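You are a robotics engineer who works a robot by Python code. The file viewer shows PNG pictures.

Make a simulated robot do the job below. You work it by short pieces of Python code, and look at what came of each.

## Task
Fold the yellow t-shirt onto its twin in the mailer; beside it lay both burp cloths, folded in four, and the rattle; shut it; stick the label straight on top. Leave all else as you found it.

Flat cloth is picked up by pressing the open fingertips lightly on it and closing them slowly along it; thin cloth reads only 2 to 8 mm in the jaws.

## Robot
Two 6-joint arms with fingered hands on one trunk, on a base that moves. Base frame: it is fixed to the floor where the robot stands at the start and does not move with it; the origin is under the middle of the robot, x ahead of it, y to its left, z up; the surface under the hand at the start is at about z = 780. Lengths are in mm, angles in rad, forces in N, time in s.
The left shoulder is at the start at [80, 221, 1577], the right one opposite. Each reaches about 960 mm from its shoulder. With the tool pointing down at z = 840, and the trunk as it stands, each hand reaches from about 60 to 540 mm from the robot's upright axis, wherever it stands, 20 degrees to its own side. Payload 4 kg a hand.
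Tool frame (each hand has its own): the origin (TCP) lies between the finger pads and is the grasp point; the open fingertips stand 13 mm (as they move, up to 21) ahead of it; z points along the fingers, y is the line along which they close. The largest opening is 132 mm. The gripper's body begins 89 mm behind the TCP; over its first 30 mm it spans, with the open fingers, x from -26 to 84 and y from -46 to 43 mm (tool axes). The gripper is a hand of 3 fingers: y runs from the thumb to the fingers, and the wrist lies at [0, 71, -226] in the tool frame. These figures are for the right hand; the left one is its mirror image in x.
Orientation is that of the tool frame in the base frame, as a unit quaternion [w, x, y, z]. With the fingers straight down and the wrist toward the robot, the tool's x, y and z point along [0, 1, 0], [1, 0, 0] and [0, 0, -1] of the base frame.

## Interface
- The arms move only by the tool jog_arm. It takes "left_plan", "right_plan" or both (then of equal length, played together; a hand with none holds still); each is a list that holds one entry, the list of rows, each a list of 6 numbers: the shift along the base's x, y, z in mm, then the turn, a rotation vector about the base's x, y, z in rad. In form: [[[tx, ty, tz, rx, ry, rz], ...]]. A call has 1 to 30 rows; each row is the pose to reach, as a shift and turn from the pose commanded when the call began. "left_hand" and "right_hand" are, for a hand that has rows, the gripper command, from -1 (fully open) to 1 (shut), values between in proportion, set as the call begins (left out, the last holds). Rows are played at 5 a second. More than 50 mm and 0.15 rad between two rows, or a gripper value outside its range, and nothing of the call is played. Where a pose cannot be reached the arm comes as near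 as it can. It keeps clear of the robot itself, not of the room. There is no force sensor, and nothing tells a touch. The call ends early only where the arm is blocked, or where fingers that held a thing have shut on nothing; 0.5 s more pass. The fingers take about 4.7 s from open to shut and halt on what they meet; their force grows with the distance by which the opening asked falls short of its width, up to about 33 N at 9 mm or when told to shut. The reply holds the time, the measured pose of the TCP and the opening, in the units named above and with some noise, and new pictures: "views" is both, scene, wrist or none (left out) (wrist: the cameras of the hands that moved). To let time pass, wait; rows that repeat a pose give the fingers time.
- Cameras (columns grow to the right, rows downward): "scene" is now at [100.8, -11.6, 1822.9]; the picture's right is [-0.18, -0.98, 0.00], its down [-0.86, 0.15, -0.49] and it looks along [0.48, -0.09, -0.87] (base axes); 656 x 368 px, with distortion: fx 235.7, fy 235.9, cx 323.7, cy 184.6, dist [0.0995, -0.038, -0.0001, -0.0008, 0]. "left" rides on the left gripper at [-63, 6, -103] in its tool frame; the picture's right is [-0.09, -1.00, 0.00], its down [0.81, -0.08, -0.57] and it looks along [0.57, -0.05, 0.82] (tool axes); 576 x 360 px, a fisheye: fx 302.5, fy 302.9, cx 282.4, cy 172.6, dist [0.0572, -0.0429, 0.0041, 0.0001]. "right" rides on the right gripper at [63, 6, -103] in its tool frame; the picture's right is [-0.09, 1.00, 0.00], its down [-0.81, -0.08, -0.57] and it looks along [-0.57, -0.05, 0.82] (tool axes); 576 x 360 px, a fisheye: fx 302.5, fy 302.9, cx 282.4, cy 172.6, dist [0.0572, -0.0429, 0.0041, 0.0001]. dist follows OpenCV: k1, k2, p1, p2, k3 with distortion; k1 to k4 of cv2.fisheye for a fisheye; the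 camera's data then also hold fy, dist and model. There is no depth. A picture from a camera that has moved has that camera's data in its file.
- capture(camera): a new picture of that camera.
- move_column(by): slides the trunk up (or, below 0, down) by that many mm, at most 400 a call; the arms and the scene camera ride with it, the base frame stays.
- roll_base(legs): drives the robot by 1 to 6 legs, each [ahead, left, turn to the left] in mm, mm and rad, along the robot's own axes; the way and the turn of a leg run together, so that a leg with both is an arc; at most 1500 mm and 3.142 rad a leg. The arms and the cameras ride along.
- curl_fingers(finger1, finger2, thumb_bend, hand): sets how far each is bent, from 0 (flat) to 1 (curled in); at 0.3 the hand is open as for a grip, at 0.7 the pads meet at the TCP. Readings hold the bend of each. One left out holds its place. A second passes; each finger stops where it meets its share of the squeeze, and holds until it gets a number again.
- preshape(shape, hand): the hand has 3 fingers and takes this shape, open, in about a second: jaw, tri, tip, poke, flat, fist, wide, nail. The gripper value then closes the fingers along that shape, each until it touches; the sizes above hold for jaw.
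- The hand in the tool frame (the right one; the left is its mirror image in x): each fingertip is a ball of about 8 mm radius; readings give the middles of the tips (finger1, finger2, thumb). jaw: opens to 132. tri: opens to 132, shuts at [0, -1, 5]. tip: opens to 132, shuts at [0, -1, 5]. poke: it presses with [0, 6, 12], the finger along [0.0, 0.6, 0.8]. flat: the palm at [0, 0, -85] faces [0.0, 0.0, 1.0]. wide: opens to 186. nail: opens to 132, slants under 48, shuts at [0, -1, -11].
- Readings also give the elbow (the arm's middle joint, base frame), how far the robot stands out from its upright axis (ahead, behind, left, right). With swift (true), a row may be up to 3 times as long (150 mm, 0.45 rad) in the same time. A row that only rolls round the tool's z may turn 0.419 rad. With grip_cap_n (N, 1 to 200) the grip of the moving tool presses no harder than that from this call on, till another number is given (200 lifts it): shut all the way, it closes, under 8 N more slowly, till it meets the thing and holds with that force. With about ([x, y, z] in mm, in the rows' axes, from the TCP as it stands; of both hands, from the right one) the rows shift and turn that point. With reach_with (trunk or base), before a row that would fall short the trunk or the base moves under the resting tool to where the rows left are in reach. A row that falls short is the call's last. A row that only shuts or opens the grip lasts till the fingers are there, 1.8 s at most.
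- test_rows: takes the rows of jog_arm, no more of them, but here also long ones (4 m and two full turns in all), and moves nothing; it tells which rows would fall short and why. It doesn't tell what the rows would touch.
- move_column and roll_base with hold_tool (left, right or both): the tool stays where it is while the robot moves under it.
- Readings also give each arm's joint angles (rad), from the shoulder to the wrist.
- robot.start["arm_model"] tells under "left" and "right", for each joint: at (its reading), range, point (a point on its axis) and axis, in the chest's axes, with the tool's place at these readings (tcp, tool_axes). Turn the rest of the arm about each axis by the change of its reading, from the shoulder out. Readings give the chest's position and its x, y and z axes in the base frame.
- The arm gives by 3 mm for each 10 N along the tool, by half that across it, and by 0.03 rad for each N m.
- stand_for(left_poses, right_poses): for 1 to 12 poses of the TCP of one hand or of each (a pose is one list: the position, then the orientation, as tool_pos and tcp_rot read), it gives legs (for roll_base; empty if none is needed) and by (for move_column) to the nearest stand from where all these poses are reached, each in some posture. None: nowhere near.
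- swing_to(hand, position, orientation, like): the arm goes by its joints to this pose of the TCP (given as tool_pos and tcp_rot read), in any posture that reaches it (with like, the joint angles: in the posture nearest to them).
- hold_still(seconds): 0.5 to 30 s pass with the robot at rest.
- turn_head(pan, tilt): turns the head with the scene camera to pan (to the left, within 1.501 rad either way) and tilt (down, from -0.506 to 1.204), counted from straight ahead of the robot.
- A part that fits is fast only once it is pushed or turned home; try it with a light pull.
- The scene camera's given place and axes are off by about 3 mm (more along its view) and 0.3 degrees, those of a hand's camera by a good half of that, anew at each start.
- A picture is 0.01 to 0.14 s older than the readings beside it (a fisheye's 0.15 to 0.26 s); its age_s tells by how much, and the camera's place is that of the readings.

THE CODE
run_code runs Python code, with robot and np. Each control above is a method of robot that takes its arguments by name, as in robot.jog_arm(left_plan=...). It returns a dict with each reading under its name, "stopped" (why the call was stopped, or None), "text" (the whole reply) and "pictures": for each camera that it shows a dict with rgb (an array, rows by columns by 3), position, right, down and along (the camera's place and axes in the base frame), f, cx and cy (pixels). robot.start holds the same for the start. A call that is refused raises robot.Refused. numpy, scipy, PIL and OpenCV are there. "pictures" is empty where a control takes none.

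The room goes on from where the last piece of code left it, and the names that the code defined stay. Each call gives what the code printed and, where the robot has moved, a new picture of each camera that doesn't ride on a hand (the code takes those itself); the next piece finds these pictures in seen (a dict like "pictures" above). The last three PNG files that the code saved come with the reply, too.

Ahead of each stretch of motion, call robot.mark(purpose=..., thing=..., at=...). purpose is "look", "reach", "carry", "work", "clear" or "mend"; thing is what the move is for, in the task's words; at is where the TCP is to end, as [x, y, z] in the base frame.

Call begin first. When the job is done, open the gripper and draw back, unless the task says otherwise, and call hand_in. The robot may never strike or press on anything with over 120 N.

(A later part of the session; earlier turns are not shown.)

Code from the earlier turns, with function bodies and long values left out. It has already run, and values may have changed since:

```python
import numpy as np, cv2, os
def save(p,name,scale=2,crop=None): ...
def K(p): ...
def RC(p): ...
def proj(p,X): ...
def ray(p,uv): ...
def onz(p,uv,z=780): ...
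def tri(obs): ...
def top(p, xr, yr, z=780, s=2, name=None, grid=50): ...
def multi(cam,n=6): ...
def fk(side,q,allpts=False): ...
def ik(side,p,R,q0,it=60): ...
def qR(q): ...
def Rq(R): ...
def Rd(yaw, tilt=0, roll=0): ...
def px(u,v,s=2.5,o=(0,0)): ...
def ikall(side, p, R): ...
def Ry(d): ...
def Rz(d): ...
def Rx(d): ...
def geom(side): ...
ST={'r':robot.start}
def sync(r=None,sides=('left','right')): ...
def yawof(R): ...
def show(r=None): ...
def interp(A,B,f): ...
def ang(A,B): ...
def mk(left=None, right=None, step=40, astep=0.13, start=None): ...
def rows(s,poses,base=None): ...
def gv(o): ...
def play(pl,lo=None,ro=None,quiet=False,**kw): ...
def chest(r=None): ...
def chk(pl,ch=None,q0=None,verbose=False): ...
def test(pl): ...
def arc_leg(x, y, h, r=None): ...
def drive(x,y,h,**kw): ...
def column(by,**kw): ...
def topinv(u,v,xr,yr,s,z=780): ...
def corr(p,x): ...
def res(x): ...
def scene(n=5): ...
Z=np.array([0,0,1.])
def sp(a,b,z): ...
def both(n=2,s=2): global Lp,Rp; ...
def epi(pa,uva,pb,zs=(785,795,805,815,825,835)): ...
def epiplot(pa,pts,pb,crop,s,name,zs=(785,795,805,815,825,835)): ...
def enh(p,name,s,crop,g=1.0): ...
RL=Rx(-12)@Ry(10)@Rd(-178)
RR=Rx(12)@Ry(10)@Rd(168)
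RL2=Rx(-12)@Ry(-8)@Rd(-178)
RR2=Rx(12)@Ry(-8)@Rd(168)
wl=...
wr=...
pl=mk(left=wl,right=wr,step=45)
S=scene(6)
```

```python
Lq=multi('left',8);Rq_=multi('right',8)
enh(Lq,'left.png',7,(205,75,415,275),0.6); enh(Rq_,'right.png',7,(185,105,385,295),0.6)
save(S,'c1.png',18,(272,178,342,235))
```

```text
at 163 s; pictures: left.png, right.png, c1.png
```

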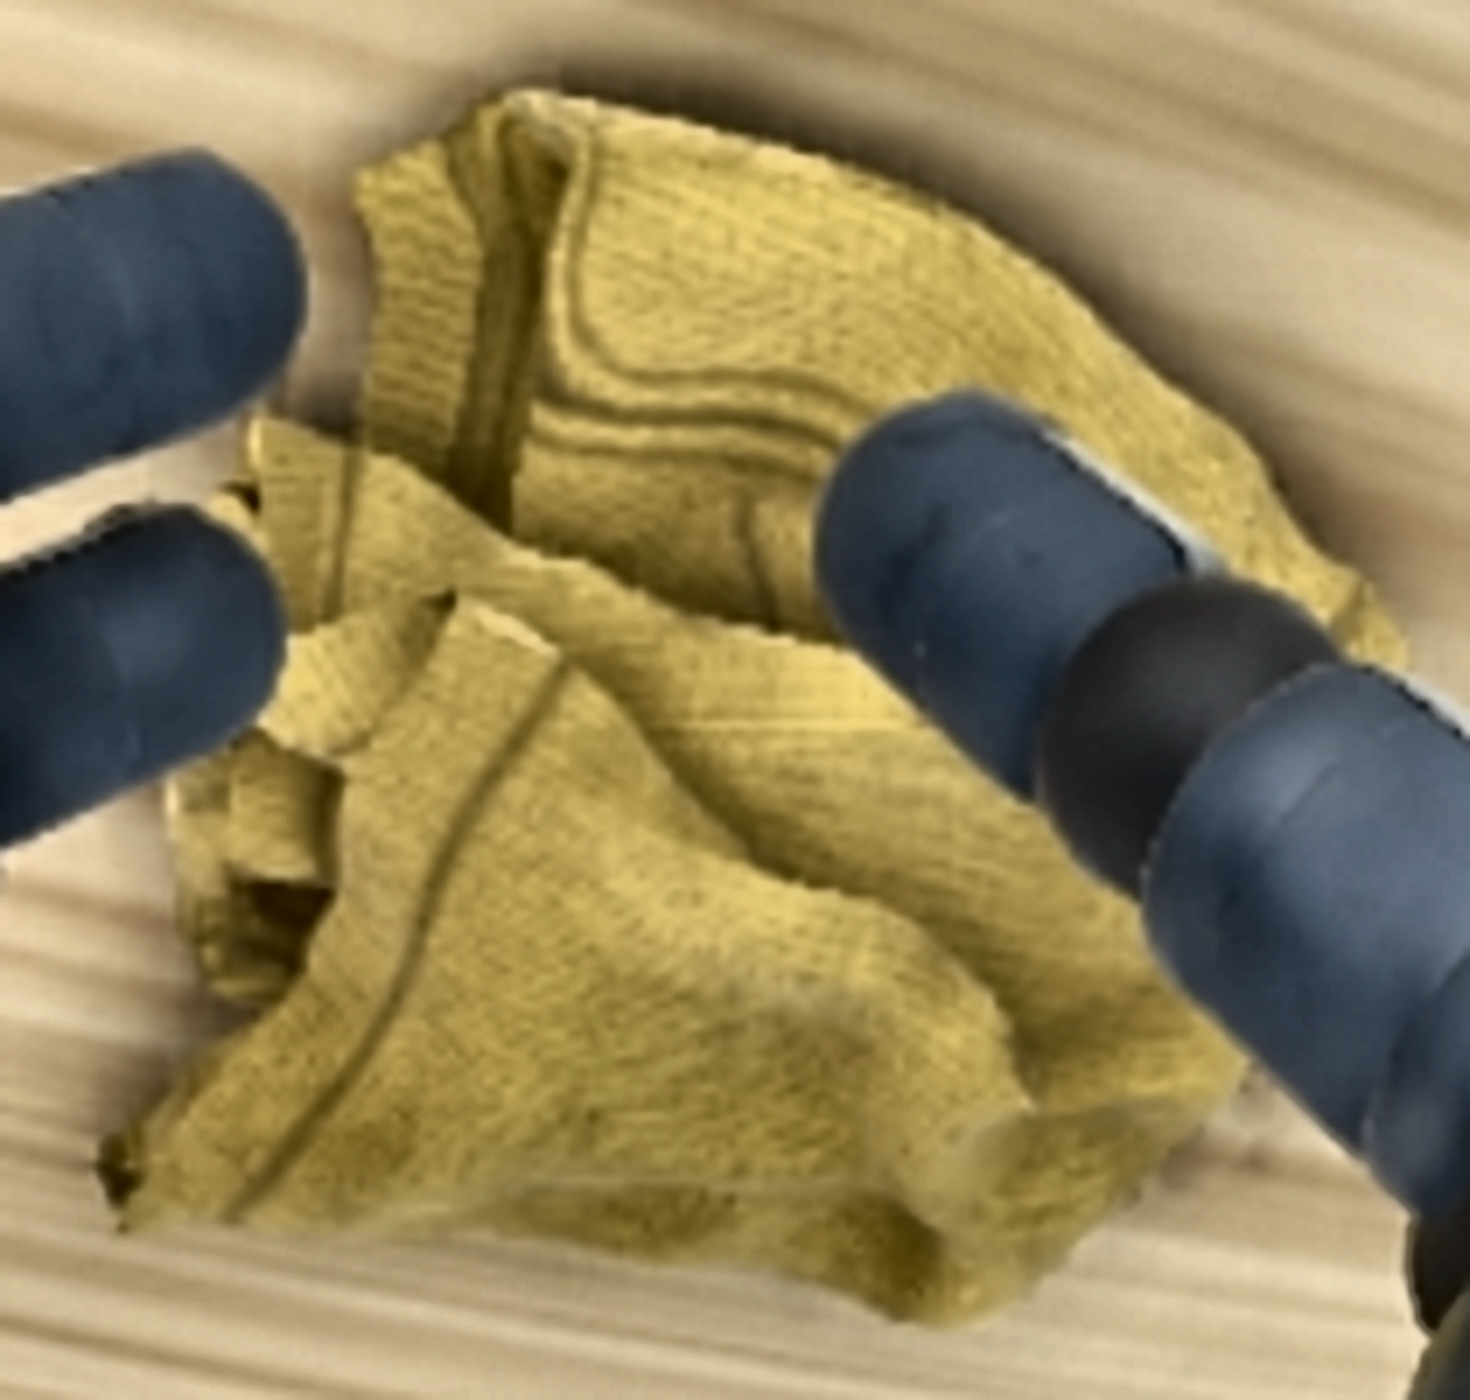

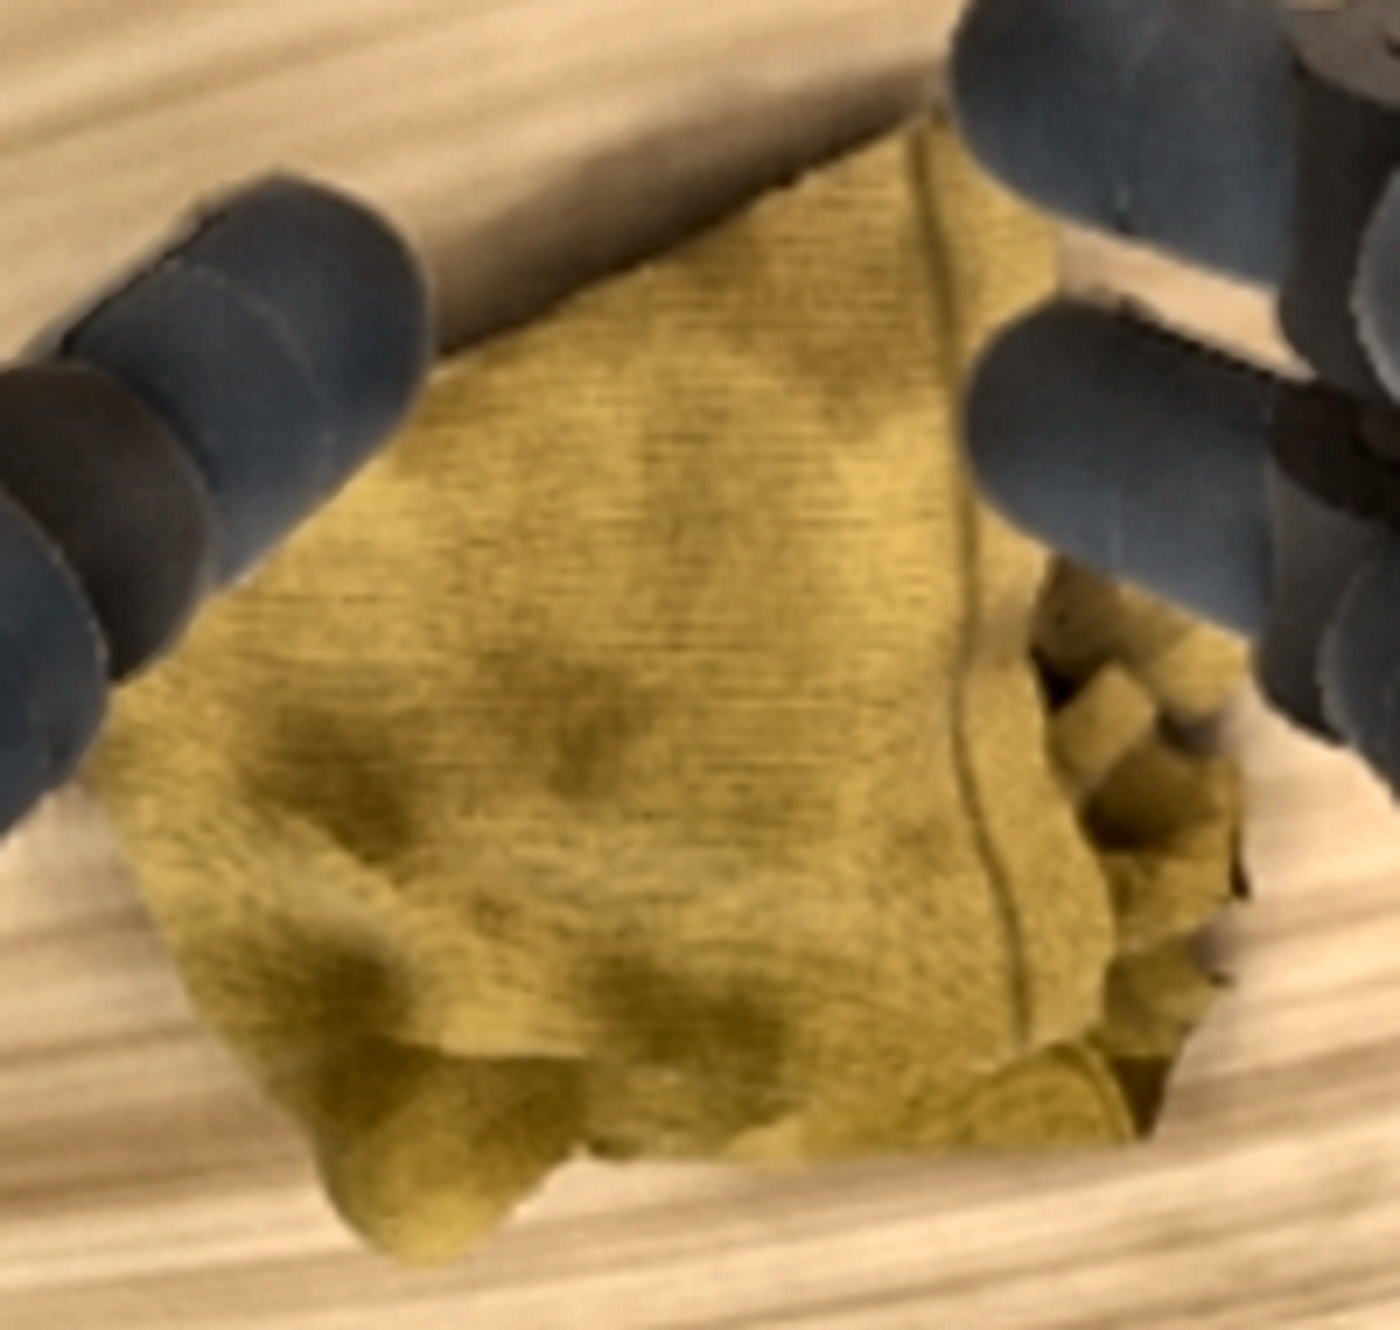

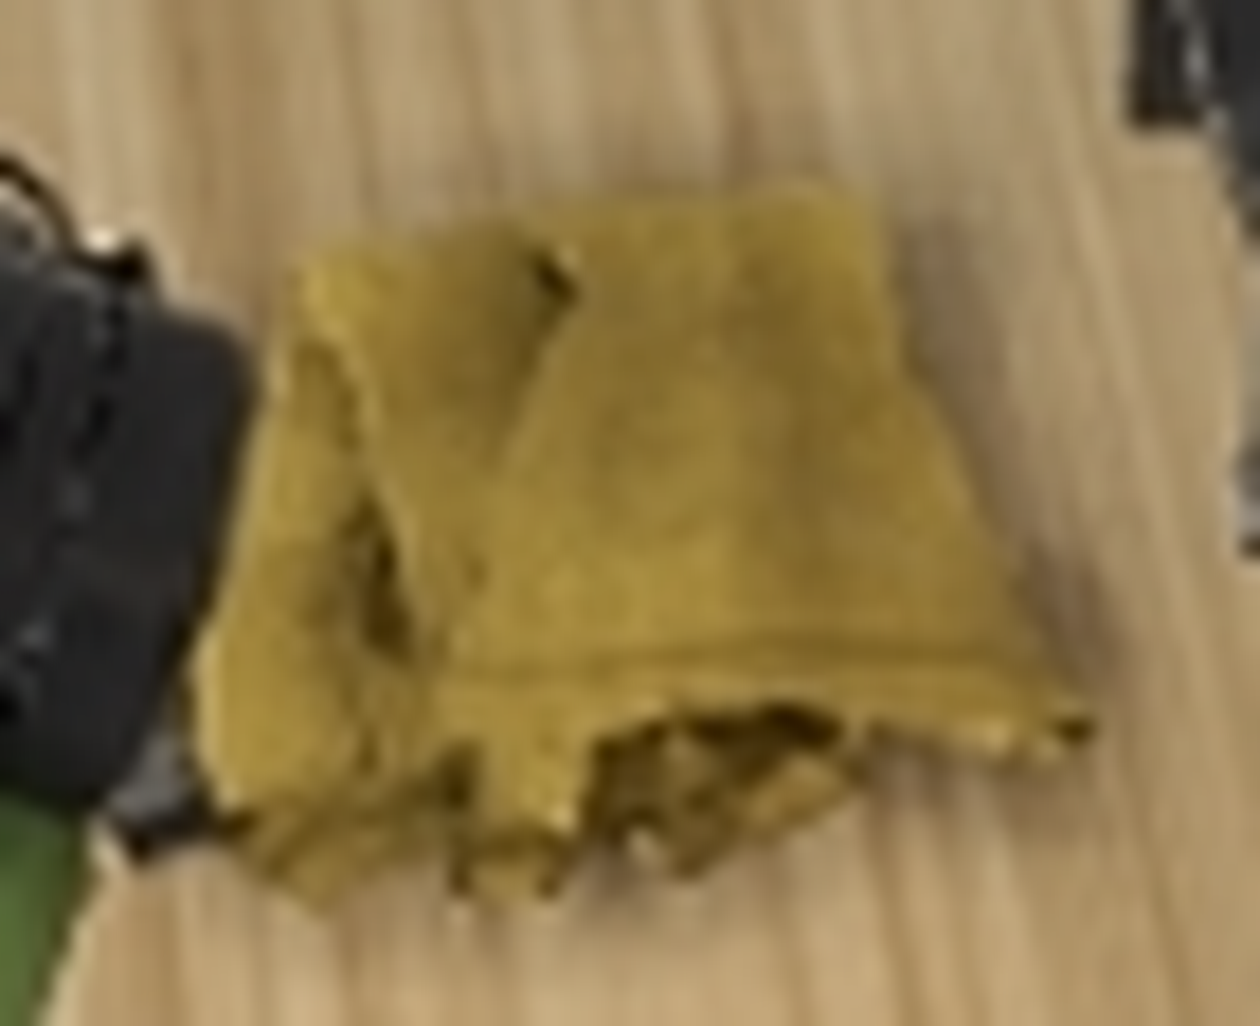

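```python
print('left corner',*tri([(Lq,px(255,420,7,(205,75))),(S,px(462,885,18,(272,178)))]))
print('crest',*tri([(Lq,px(455,598,7,(205,75))),(Rq_,px(1100,1015,7,(185,105)))]))
print('right corner',*tri([(Lq,px(120,1215,7,(205,75))),(S,px(1090,728,18,(272,178)))]))
robot.mark(purpose='mend',thing='yellow t-shirt',at=[885,547,806])
column(-70,hold_tool='both')
RL=Rx(-10)@Rd(-178); RR=Rx(10)@Rd(166)
pL=np.array([884,547,807.]);pR=np.array([870,443,794.5])
pl=mk(left=[(pL+np.array([0,8,48]),RL),(pL+16*Z,RL),(pL,RL)],right=[(pR+np.array([0,-8,55]),RR),(pR+16*Z,RR),(pR,RR)],step=[30,19,8],astep=0.08)
st={s:pl[s][-1] for s in pl}
p2=mk(left=[((1000,560,930),RL),((1140,560,802),RL)],right=[((990,440,920),RR),((1130,435,802),RR)],start=st)
chk({s:pl[s]+p2[s] for s in pl})
play(pl,lo=34,ro=34)
both(); a0=np.hstack([Lp['rgb'],Rp['rgb']]); save(a0,'c1.png',1.4)
play({'left':[(pL,RL)]*8,'right':[(pR,RR)]*8},lo=0,ro=0)
both()
```

```text
left corner [861.3 563.4 784.9] [2.3 2.3]
crest [885.3 559.4 806.2] [0.4 0.4]
right corner [859.6 424.1 790. ] [0.5 0.5]
t 165.1 stopped None base [451.8, 570.2, -0.085] chest z 1348.2
  left [879.7, 625.1, 905.7] err [0. 0. 0.] yaw -172 z [ 0. -0. -1.] open 30.6 bend [0.61, 0.61, 0.61] tips [[-12.0, 23.0, 5.2], [12.0, 22.9, 5.1], [-0.6, -24.2, 5.0]] q [-0.49 -0.09  2.26 -0.44 -1.6  -2.56]
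  right [879.6, 373.5, 906.1] err [0. 0. 0.] yaw 165 z [-0.  0. -1.] open 30.1 bend [0.61, 0.61, 0.61] tips [[12.1, 22.9, 4.6], [-11.9, 22.8, 5.2], [-0.1, -23.8, 3.7]] q [-0.24 -0.11  2.28 -0.26 -1.52 -2.8 ]
left n 18 bad rows [] qmin [-0.56 -0.12  1.16 -0.39 -1.52 -2.66] qmax [-0.26  0.49  2.2  -0.14 -0.95 -2.38]
right n 18 bad rows [] qmin [-0.34 -0.21  1.15 -0.23 -1.49 -2.74] qmax [-0.21  0.5   2.23 -0.11 -0.99 -2.57]
t 167.4 stopped None base [451.9, 570.2, -0.085] chest z 1348.4
  left [883.9, 547.1, 806.3] err [-0.1  0.1 -0.7] yaw -178 z [ 0.   -0.17 -0.99] open 34.3 bend [0.6, 0.6, 0.6] tips [[-11.9, 25.4, 3.7], [12.2, 25.1, 4.4], [-0.3, -26.2, 4.2]] q [-0.57 -0.12  1.97 -0.34 -1.22 -2.36]
  right [870.9, 443.6, 796.7] err [0.9 0.6 2.2] yaw 166 z [ 0.01  0.17 -0.99] open 34.1 bend [0.6, 0.6, 0.6] tips [[11.9, 25.0, 5.1], [-12.1, 24.3, 4.3], [-0.4, -25.7, 4.4]] q [-0.35 -0.22  2.04 -0.2  -1.17 -2.56]
t 171.2 stopped None base [451.8, 570.2, -0.085] chest z 1348.3
  left [883.6, 547.1, 806.0] err [-0.4  0.1 -1. ] yaw -178 z [ 0.   -0.17 -0.99] open 0.0 bend [0.71, 0.71, 0.7] tips [[-11.9, 5.1, 5.5], [12.5, 4.1, 5.9], [0.1, -4.5, 5.3]] q [-0.57 -0.12  1.97 -0.34 -1.22 -2.37]
  right [870.1, 443.5, 796.3] err [0.1 0.5 1.8] yaw 166 z [ 0.    0.17 -0.99] open 0.0 bend [0.72, 0.72, 0.72] tips [[13.4, 3.9, 4.4], [-12.2, 3.3, 4.3], [0.2, -7.9, 3.4]] q [-0.35 -0.21  2.03 -0.2  -1.18 -2.56]
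at 172 s; pictures: scene, c1.png, left.png, right.png
```

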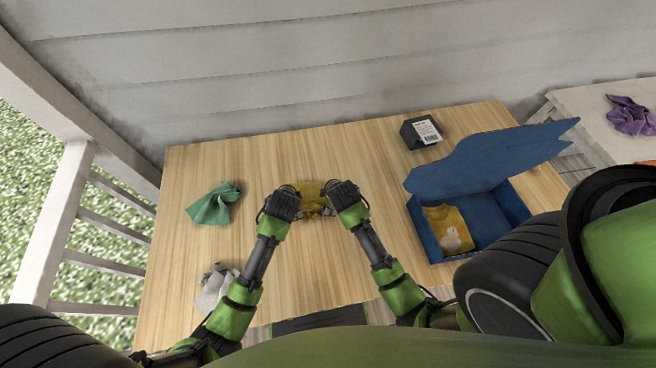

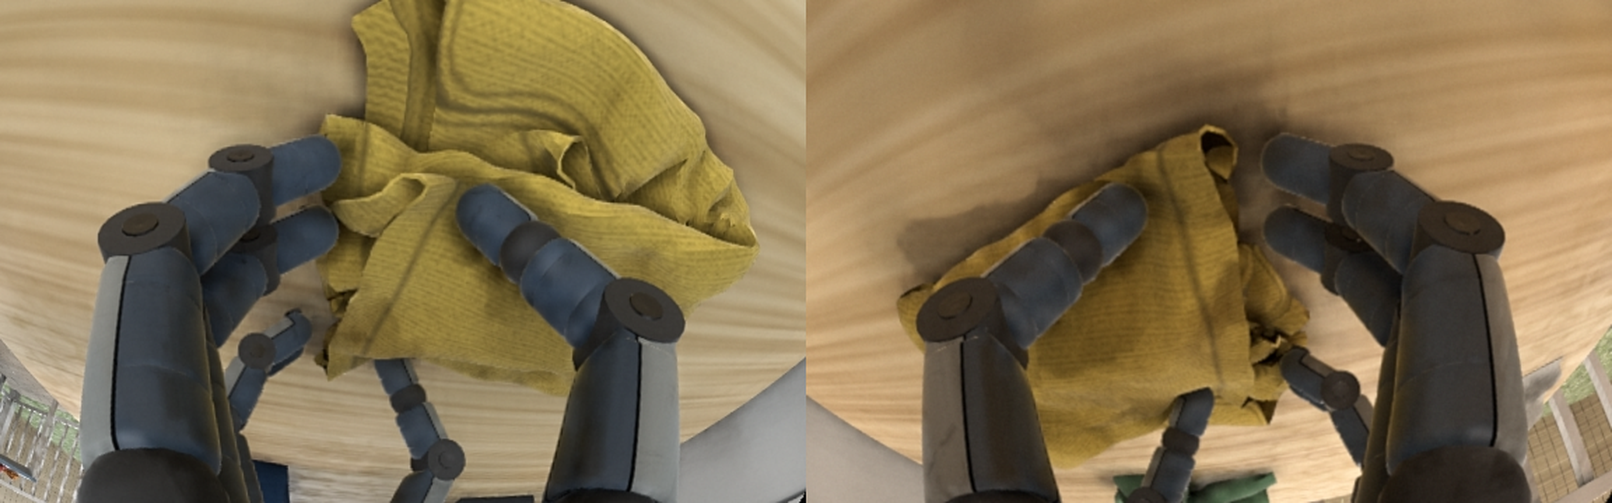

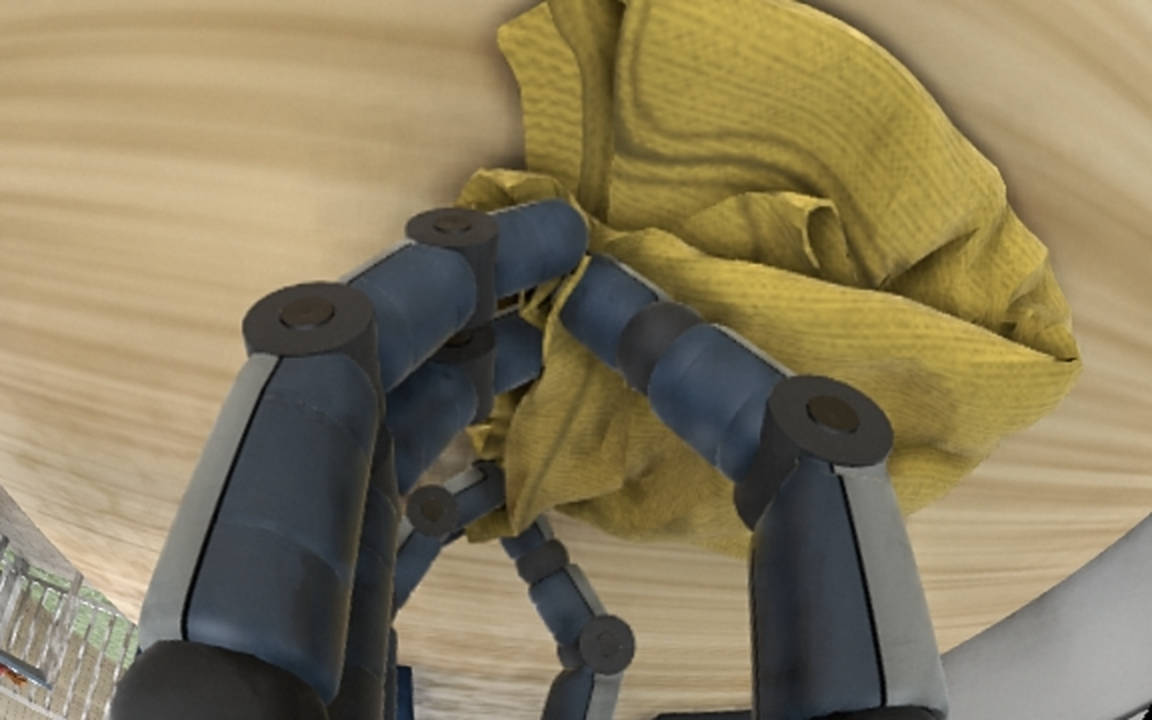

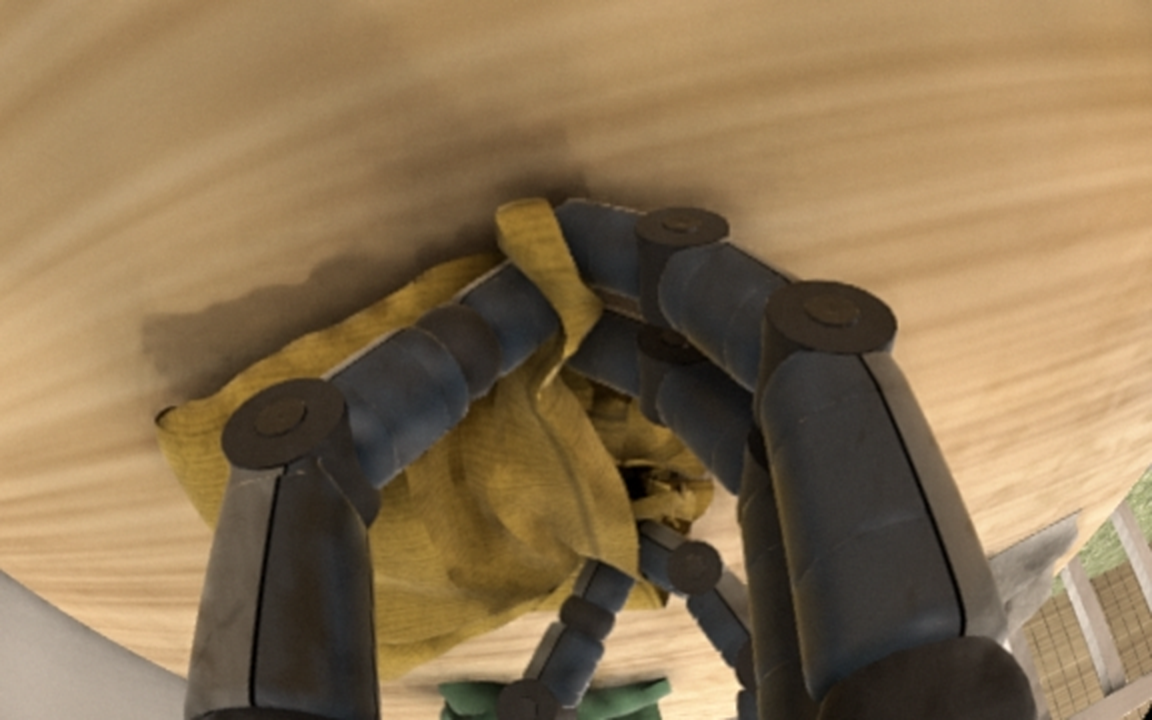

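```python
robot.mark(purpose='mend',thing='yellow t-shirt',at=[1150,548,803])
wl=[((892,548,830),RL),((935,551,885),RL),((995,552,925),RL),((1065,551,895),RL),((1125,549,835),RL),((1152,548,803),RL)]
wr=[((882,443,820),RR),((928,441,878),RR),((990,440,922),RR),((1060,439,893),RR),((1118,438,833),RR),((1144,437,803),RR)]
pl=mk(left=wl,right=wr,step=22); chk(pl)
play(pl)
both()
S=scene(6); _=top(S,(820,1220),(330,670),788,3,'top.png',50)
```

```text
left n 20 bad rows [] qmin [-0.55 -0.1   1.07 -0.32 -1.47 -2.64] qmax [-0.27  0.55  2.03 -0.15 -0.92 -2.4 ]
right n 20 bad rows [] qmin [-0.33 -0.18  1.07 -0.18 -1.5  -2.7 ] qmax [-0.21  0.55  2.06 -0.11 -0.96 -2.58]
t 176.4 stopped None base [451.8, 570.2, -0.085] chest z 1348.3
  left [1151.3, 548.4, 802.0] err [-0.7  0.4 -1. ] yaw -178 z [-0.   -0.17 -0.99] open 0.0 bend [0.71, 0.71, 0.7] tips [[-11.9, 5.1, 5.5], [12.5, 4.1, 5.9], [-0.5, -5.4, 3.9]] q [-0.28  0.52  1.12 -0.16 -0.94 -2.62]
  right [1144.3, 437.0, 802.2] err [ 0.3  0.  -0.8] yaw 166 z [-0.01  0.17 -0.99] open 0.0 bend [0.71, 0.71, 0.71] tips [[13.4, 3.9, 4.4], [-12.2, 3.3, 4.3], [-0.7, -8.1, 4.0]] q [-0.21  0.53  1.11 -0.12 -0.98 -2.68]
at 176 s; pictures: scene, left.png, right.png, top.png
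```

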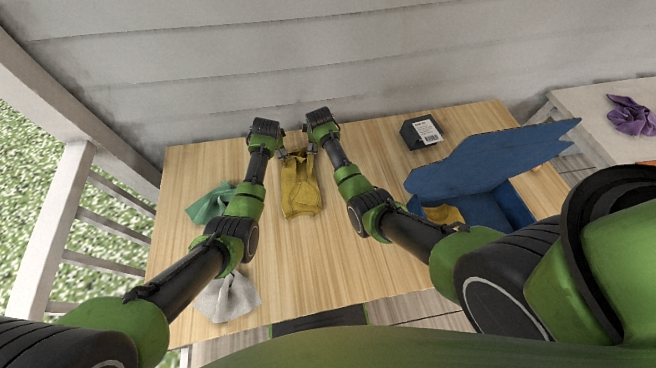

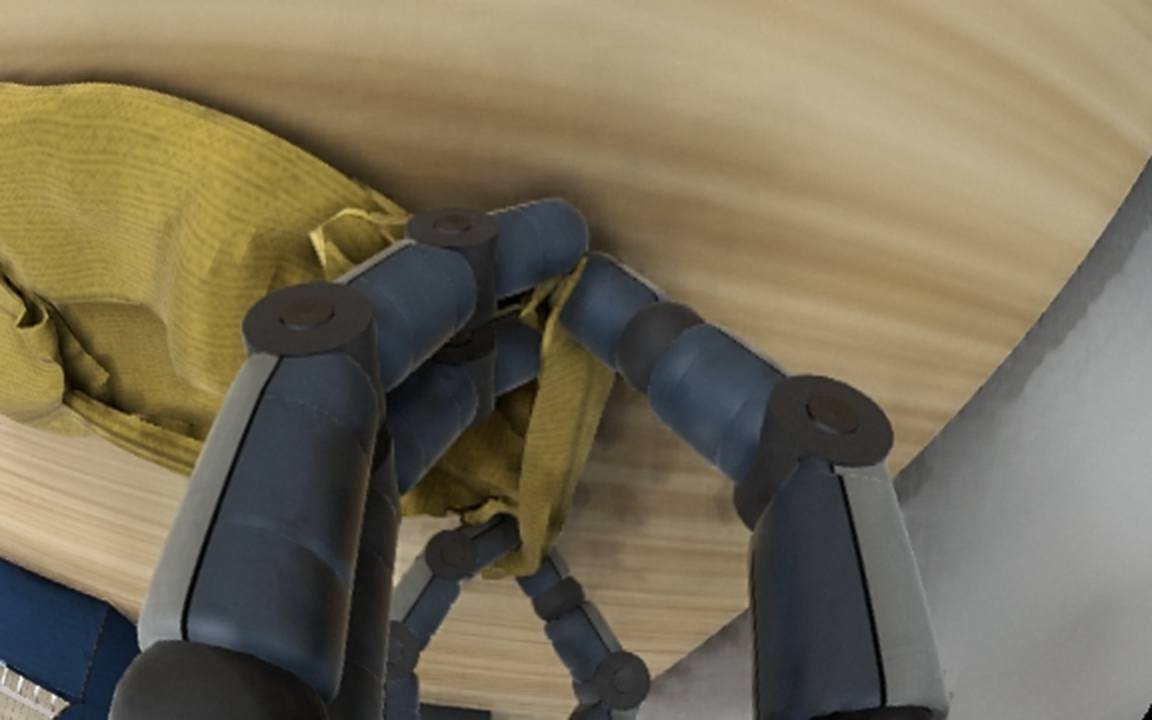

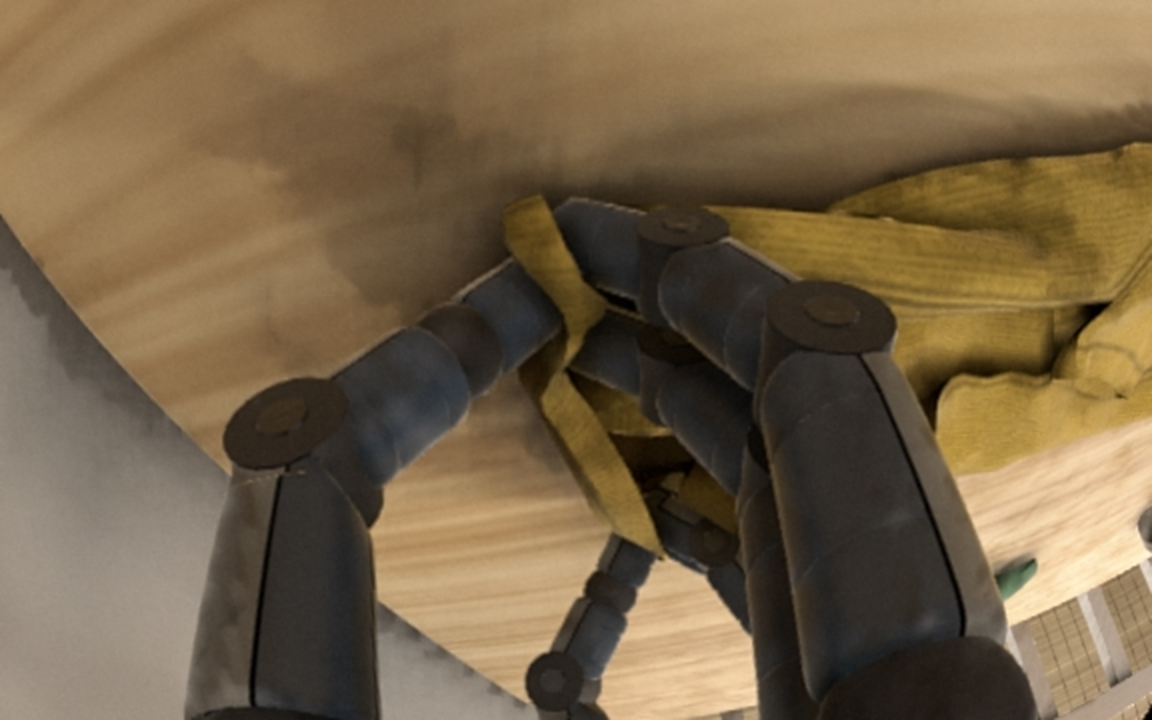

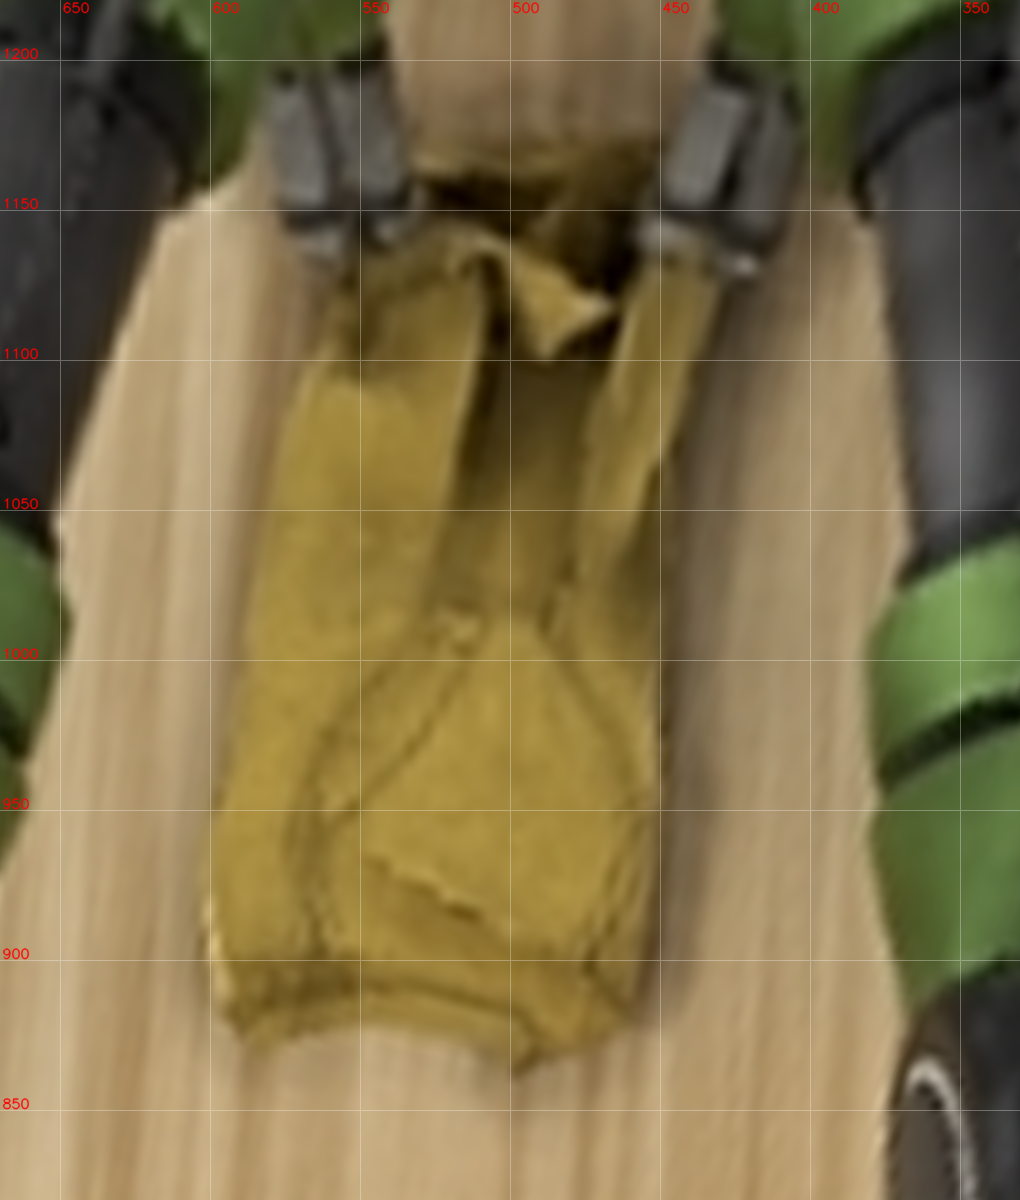

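```python
show()
S=scene(4)
save(S,'scene.png',2)
both()
```

```text
t 176.4 stopped None base [451.8, 570.2, -0.085] chest z 1348.3
  left [1151.3, 548.4, 802.0] err [-0.7  0.4 -1. ] yaw -178 z [-0.   -0.17 -0.99] open 0.0 bend [0.71, 0.71, 0.7] tips [[-11.9, 5.1, 5.5], [12.5, 4.1, 5.9], [-0.5, -5.4, 3.9]] q [-0.28  0.52  1.12 -0.16 -0.94 -2.62]
  right [1144.3, 437.0, 802.2] err [ 0.3  0.  -0.8] yaw 166 z [-0.01  0.17 -0.99] open 0.0 bend [0.71, 0.71, 0.71] tips [[13.4, 3.9, 4.4], [-12.2, 3.3, 4.3], [-0.7, -8.1, 4.0]] q [-0.21  0.53  1.11 -0.12 -0.98 -2.68]
at 176 s; pictures: scene.png, left.png, right.png
```

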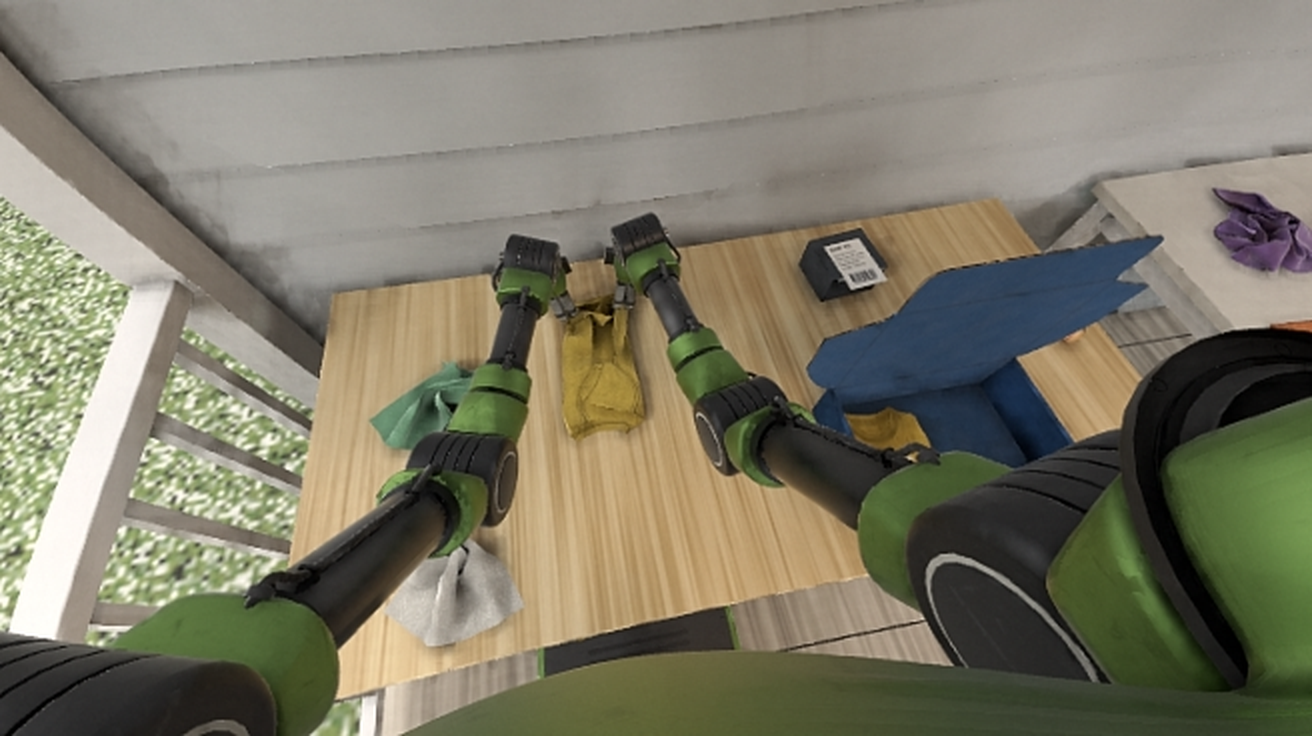

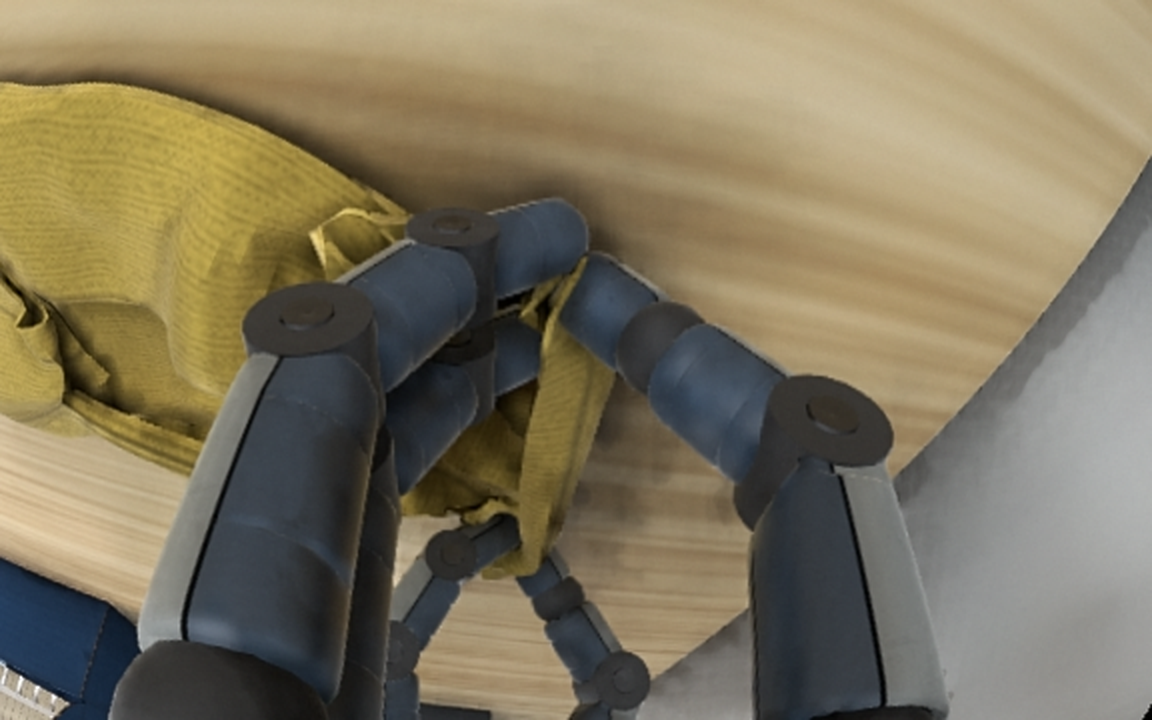

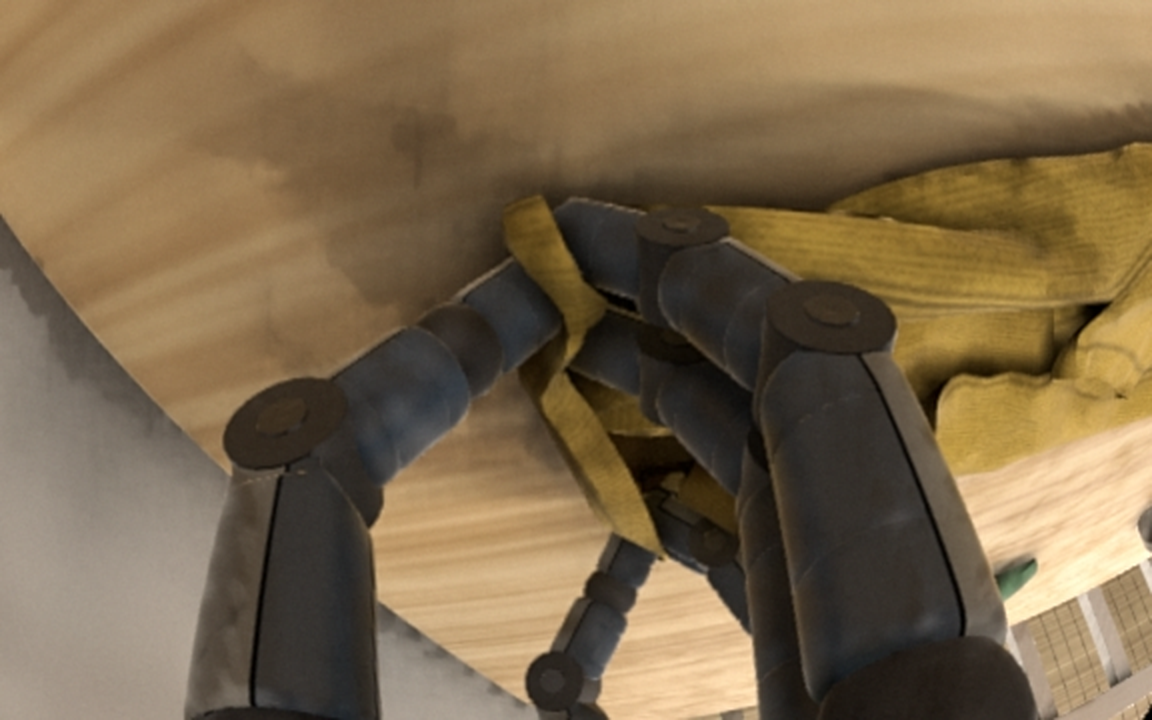

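```python
S=scene(6)
enh(S,'a.png',8,(260,135,345,235),0.8)
top(S,(820,1220),(380,660),790,2.5,'b.png')
print(ST['r'].keys())
```

```text
dict_keys(['stopped', 'text', 'time', 'left_tool_pos', 'left_tcp_rot', 'left_opening', 'left_shape', 'left_bend', 'left_fingertips', 'left_joint angles', 'left_elbow', 'right_tool_pos', 'right_tcp_rot', 'right_opening', 'right_shape', 'right_bend', 'right_fingertips', 'right_joint angles', 'right_elbow', "left joints allow a turn about the tool's z of", "right joints allow a turn about the tool's z of", 'trunk travel left (down, up)', 'robot x, y, heading', 'stands out', 'chest position', 'chest axes', 'head pan, tilt', 'pictures'])
at 176 s; pictures: a.png, b.png
```

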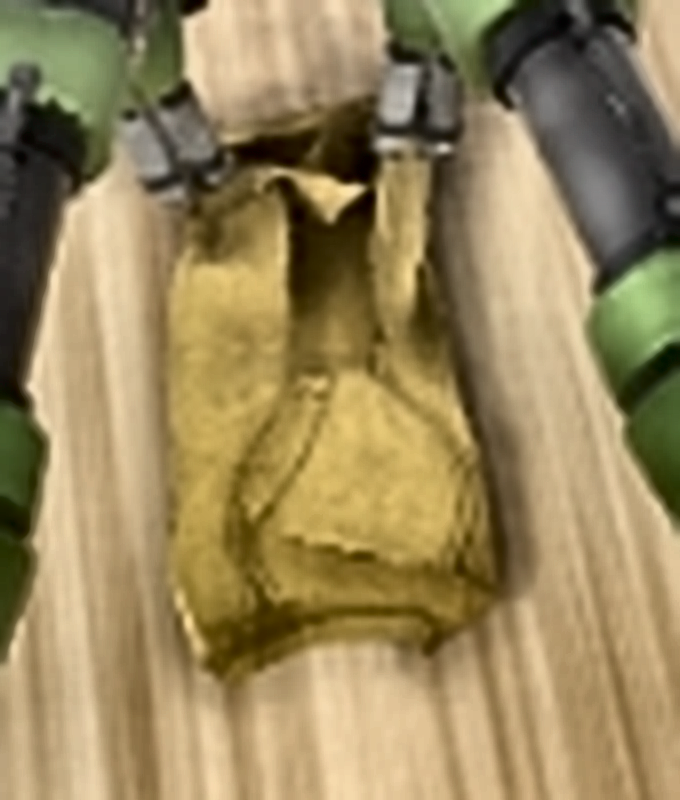

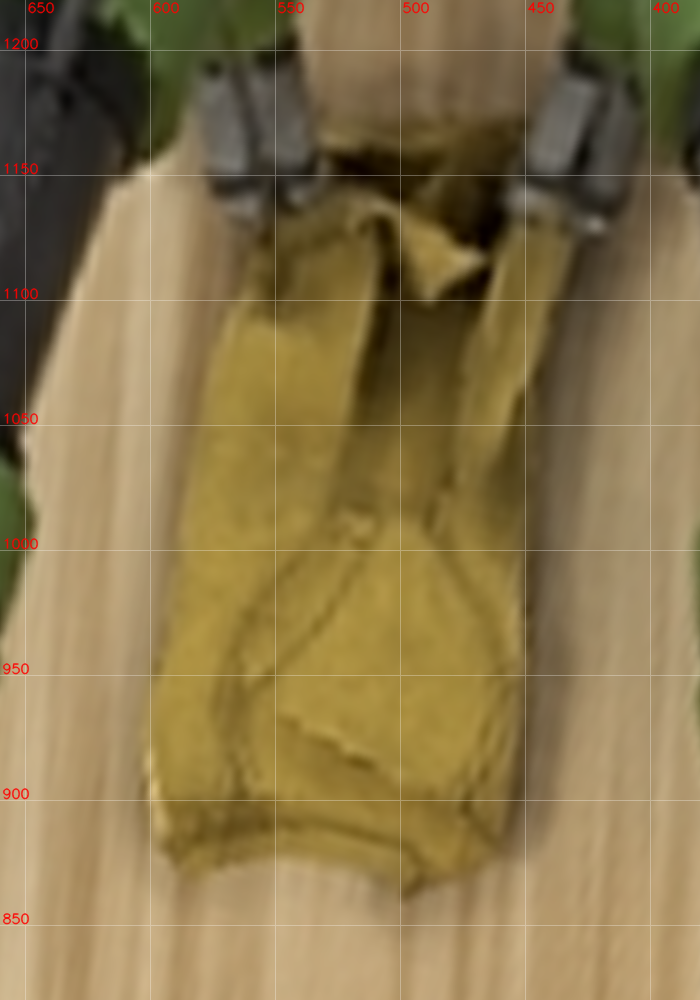

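```python
RL=Rx(-10)@Rd(-178); RR=Rx(10)@Rd(166)
robot.mark(purpose="work",thing="yellow t-shirt",at=[1168,549,800])
pl=mk(left=[((1168,549,800),RL)],right=[((1160,431,800),RR)],step=8)
chk(pl)
pl2=mk(left=[((1176,548,800),RL),((1192,546,803),RL),((1192,548,830),RL)],right=[((1168,430,800),RR),((1184,428,803),RR),((1184,426,830),RR)],step=[3,7,15],start={s:pl[s][-1] for s in pl})
chk(pl2)
RL2=Rx(-12)@Rd(-178); RR2=Rx(12)@Rd(168)
pl3=mk(left=[((1150,570,880),RL2),((1050,640,900),RL2)],right=[((1140,410,880),RR2),((1040,390,900),RR2)],step=45,start={s:pl2[s][-1] for s in pl})
chk(pl3)
```

```text
left n 3 bad rows [] qmin [-0.27  0.55  0.99 -0.15 -0.91 -2.64] qmax [-0.26  0.59  1.06 -0.15 -0.88 -2.64]
right n 3 bad rows [] qmin [-0.21  0.55  0.99 -0.12 -0.95 -2.69] qmax [-0.2   0.59  1.06 -0.11 -0.92 -2.68]
left n 8 bad rows [] qmin [-0.26  0.6   0.83 -0.15 -0.91 -2.66] qmax [-0.25  0.68  0.97 -0.14 -0.82 -2.64]
right n 8 bad rows [] qmin [-0.2   0.6   0.84 -0.11 -0.94 -2.71] qmax [-0.18  0.69  0.97 -0.1  -0.86 -2.69]
left n 5 bad rows [] qmin [-0.24  0.23  1.16 -0.1  -1.35 -2.8 ] qmax [-0.14  0.58  1.84 -0.01 -1.04 -2.69]
right n 5 bad rows [] qmin [-0.17  0.28  1.15 -0.05 -1.37 -2.83] qmax [-0.11  0.59  1.78  0.01 -1.07 -2.76]
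at 176 s; pictures: none, as the robot has not moved
```

```python
play(pl)
robot.mark(purpose="clear",thing="yellow t-shirt",at=[1192,548,830])
play(pl2,lo=30,ro=30)
pl3=mk(left=[((1170,570,885),RL2)],right=[((1160,405,885),RR2)],step=45)
play(pl3)
both()
S=scene(6)
top(S,(820,1260),(380,660),790,2.5,'b.png')
```

```text
t 177.8 stopped None base [451.8, 570.2, -0.085] chest z 1348.3
  left [1168.2, 548.8, 798.8] err [ 0.2 -0.2 -1.2] yaw -178 z [ 0.   -0.17 -0.99] open 0.0 bend [0.71, 0.71, 0.7] tips [[-11.9, 5.1, 5.5], [12.5, 4.1, 5.9], [-0.5, -5.4, 3.9]] q [-0.26  0.58  1.01 -0.16 -0.89 -2.63]
  right [1160.4, 431.9, 799.3] err [ 0.4  0.9 -0.7] yaw 166 z [-0.    0.17 -0.99] open 0.0 bend [0.71, 0.71, 0.71] tips [[12.8, 4.2, 5.4], [-12.4, 4.3, 6.1], [0.2, -9.2, 4.2]] q [-0.2   0.58  1.01 -0.12 -0.93 -2.69]
t 180.7 stopped None base [451.8, 570.2, -0.085] chest z 1348.3
  left [1191.8, 548.1, 828.7] err [-0.2  0.1 -1.3] yaw -178 z [ 0.   -0.17 -0.99] open 31.9 bend [0.61, 0.61, 0.6] tips [[-11.9, 23.0, 4.1], [12.3, 23.2, 6.3], [-0.2, -25.0, 4.7]] q [-0.25  0.65  0.98 -0.15 -0.93 -2.65]
  right [1184.6, 426.4, 829.4] err [ 0.6  0.4 -0.6] yaw 166 z [-0.    0.17 -0.99] open 30.4 bend [0.61, 0.61, 0.61] tips [[12.6, 23.4, 5.0], [-11.8, 22.6, 5.1], [0.4, -25.0, 3.1]] q [-0.19  0.66  0.97 -0.1  -0.96 -2.71]
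t 181.7 stopped None base [451.8, 570.2, -0.085] chest z 1348.3
  left [1170.1, 570.5, 884.0] err [ 0.1  0.5 -1. ] yaw -178 z [ 0.   -0.21 -0.98] open 31.9 bend [0.61, 0.61, 0.6] tips [[-11.9, 23.0, 4.1], [12.3, 23.2, 6.3], [-0.2, -25.0, 4.7]] q [-0.22  0.56  1.29 -0.07 -1.13 -2.72]
  right [1159.9, 405.6, 883.9] err [-0.1  0.6 -1.1] yaw 168 z [-0.    0.2  -0.98] open 30.1 bend [0.61, 0.61, 0.61] tips [[12.6, 23.4, 5.0], [-11.8, 22.6, 5.1], [0.4, -25.0, 3.1]] q [-0.14  0.58  1.26 -0.01 -1.16 -2.81]
at 182 s; pictures: scene, left.png, right.png, b.png
```

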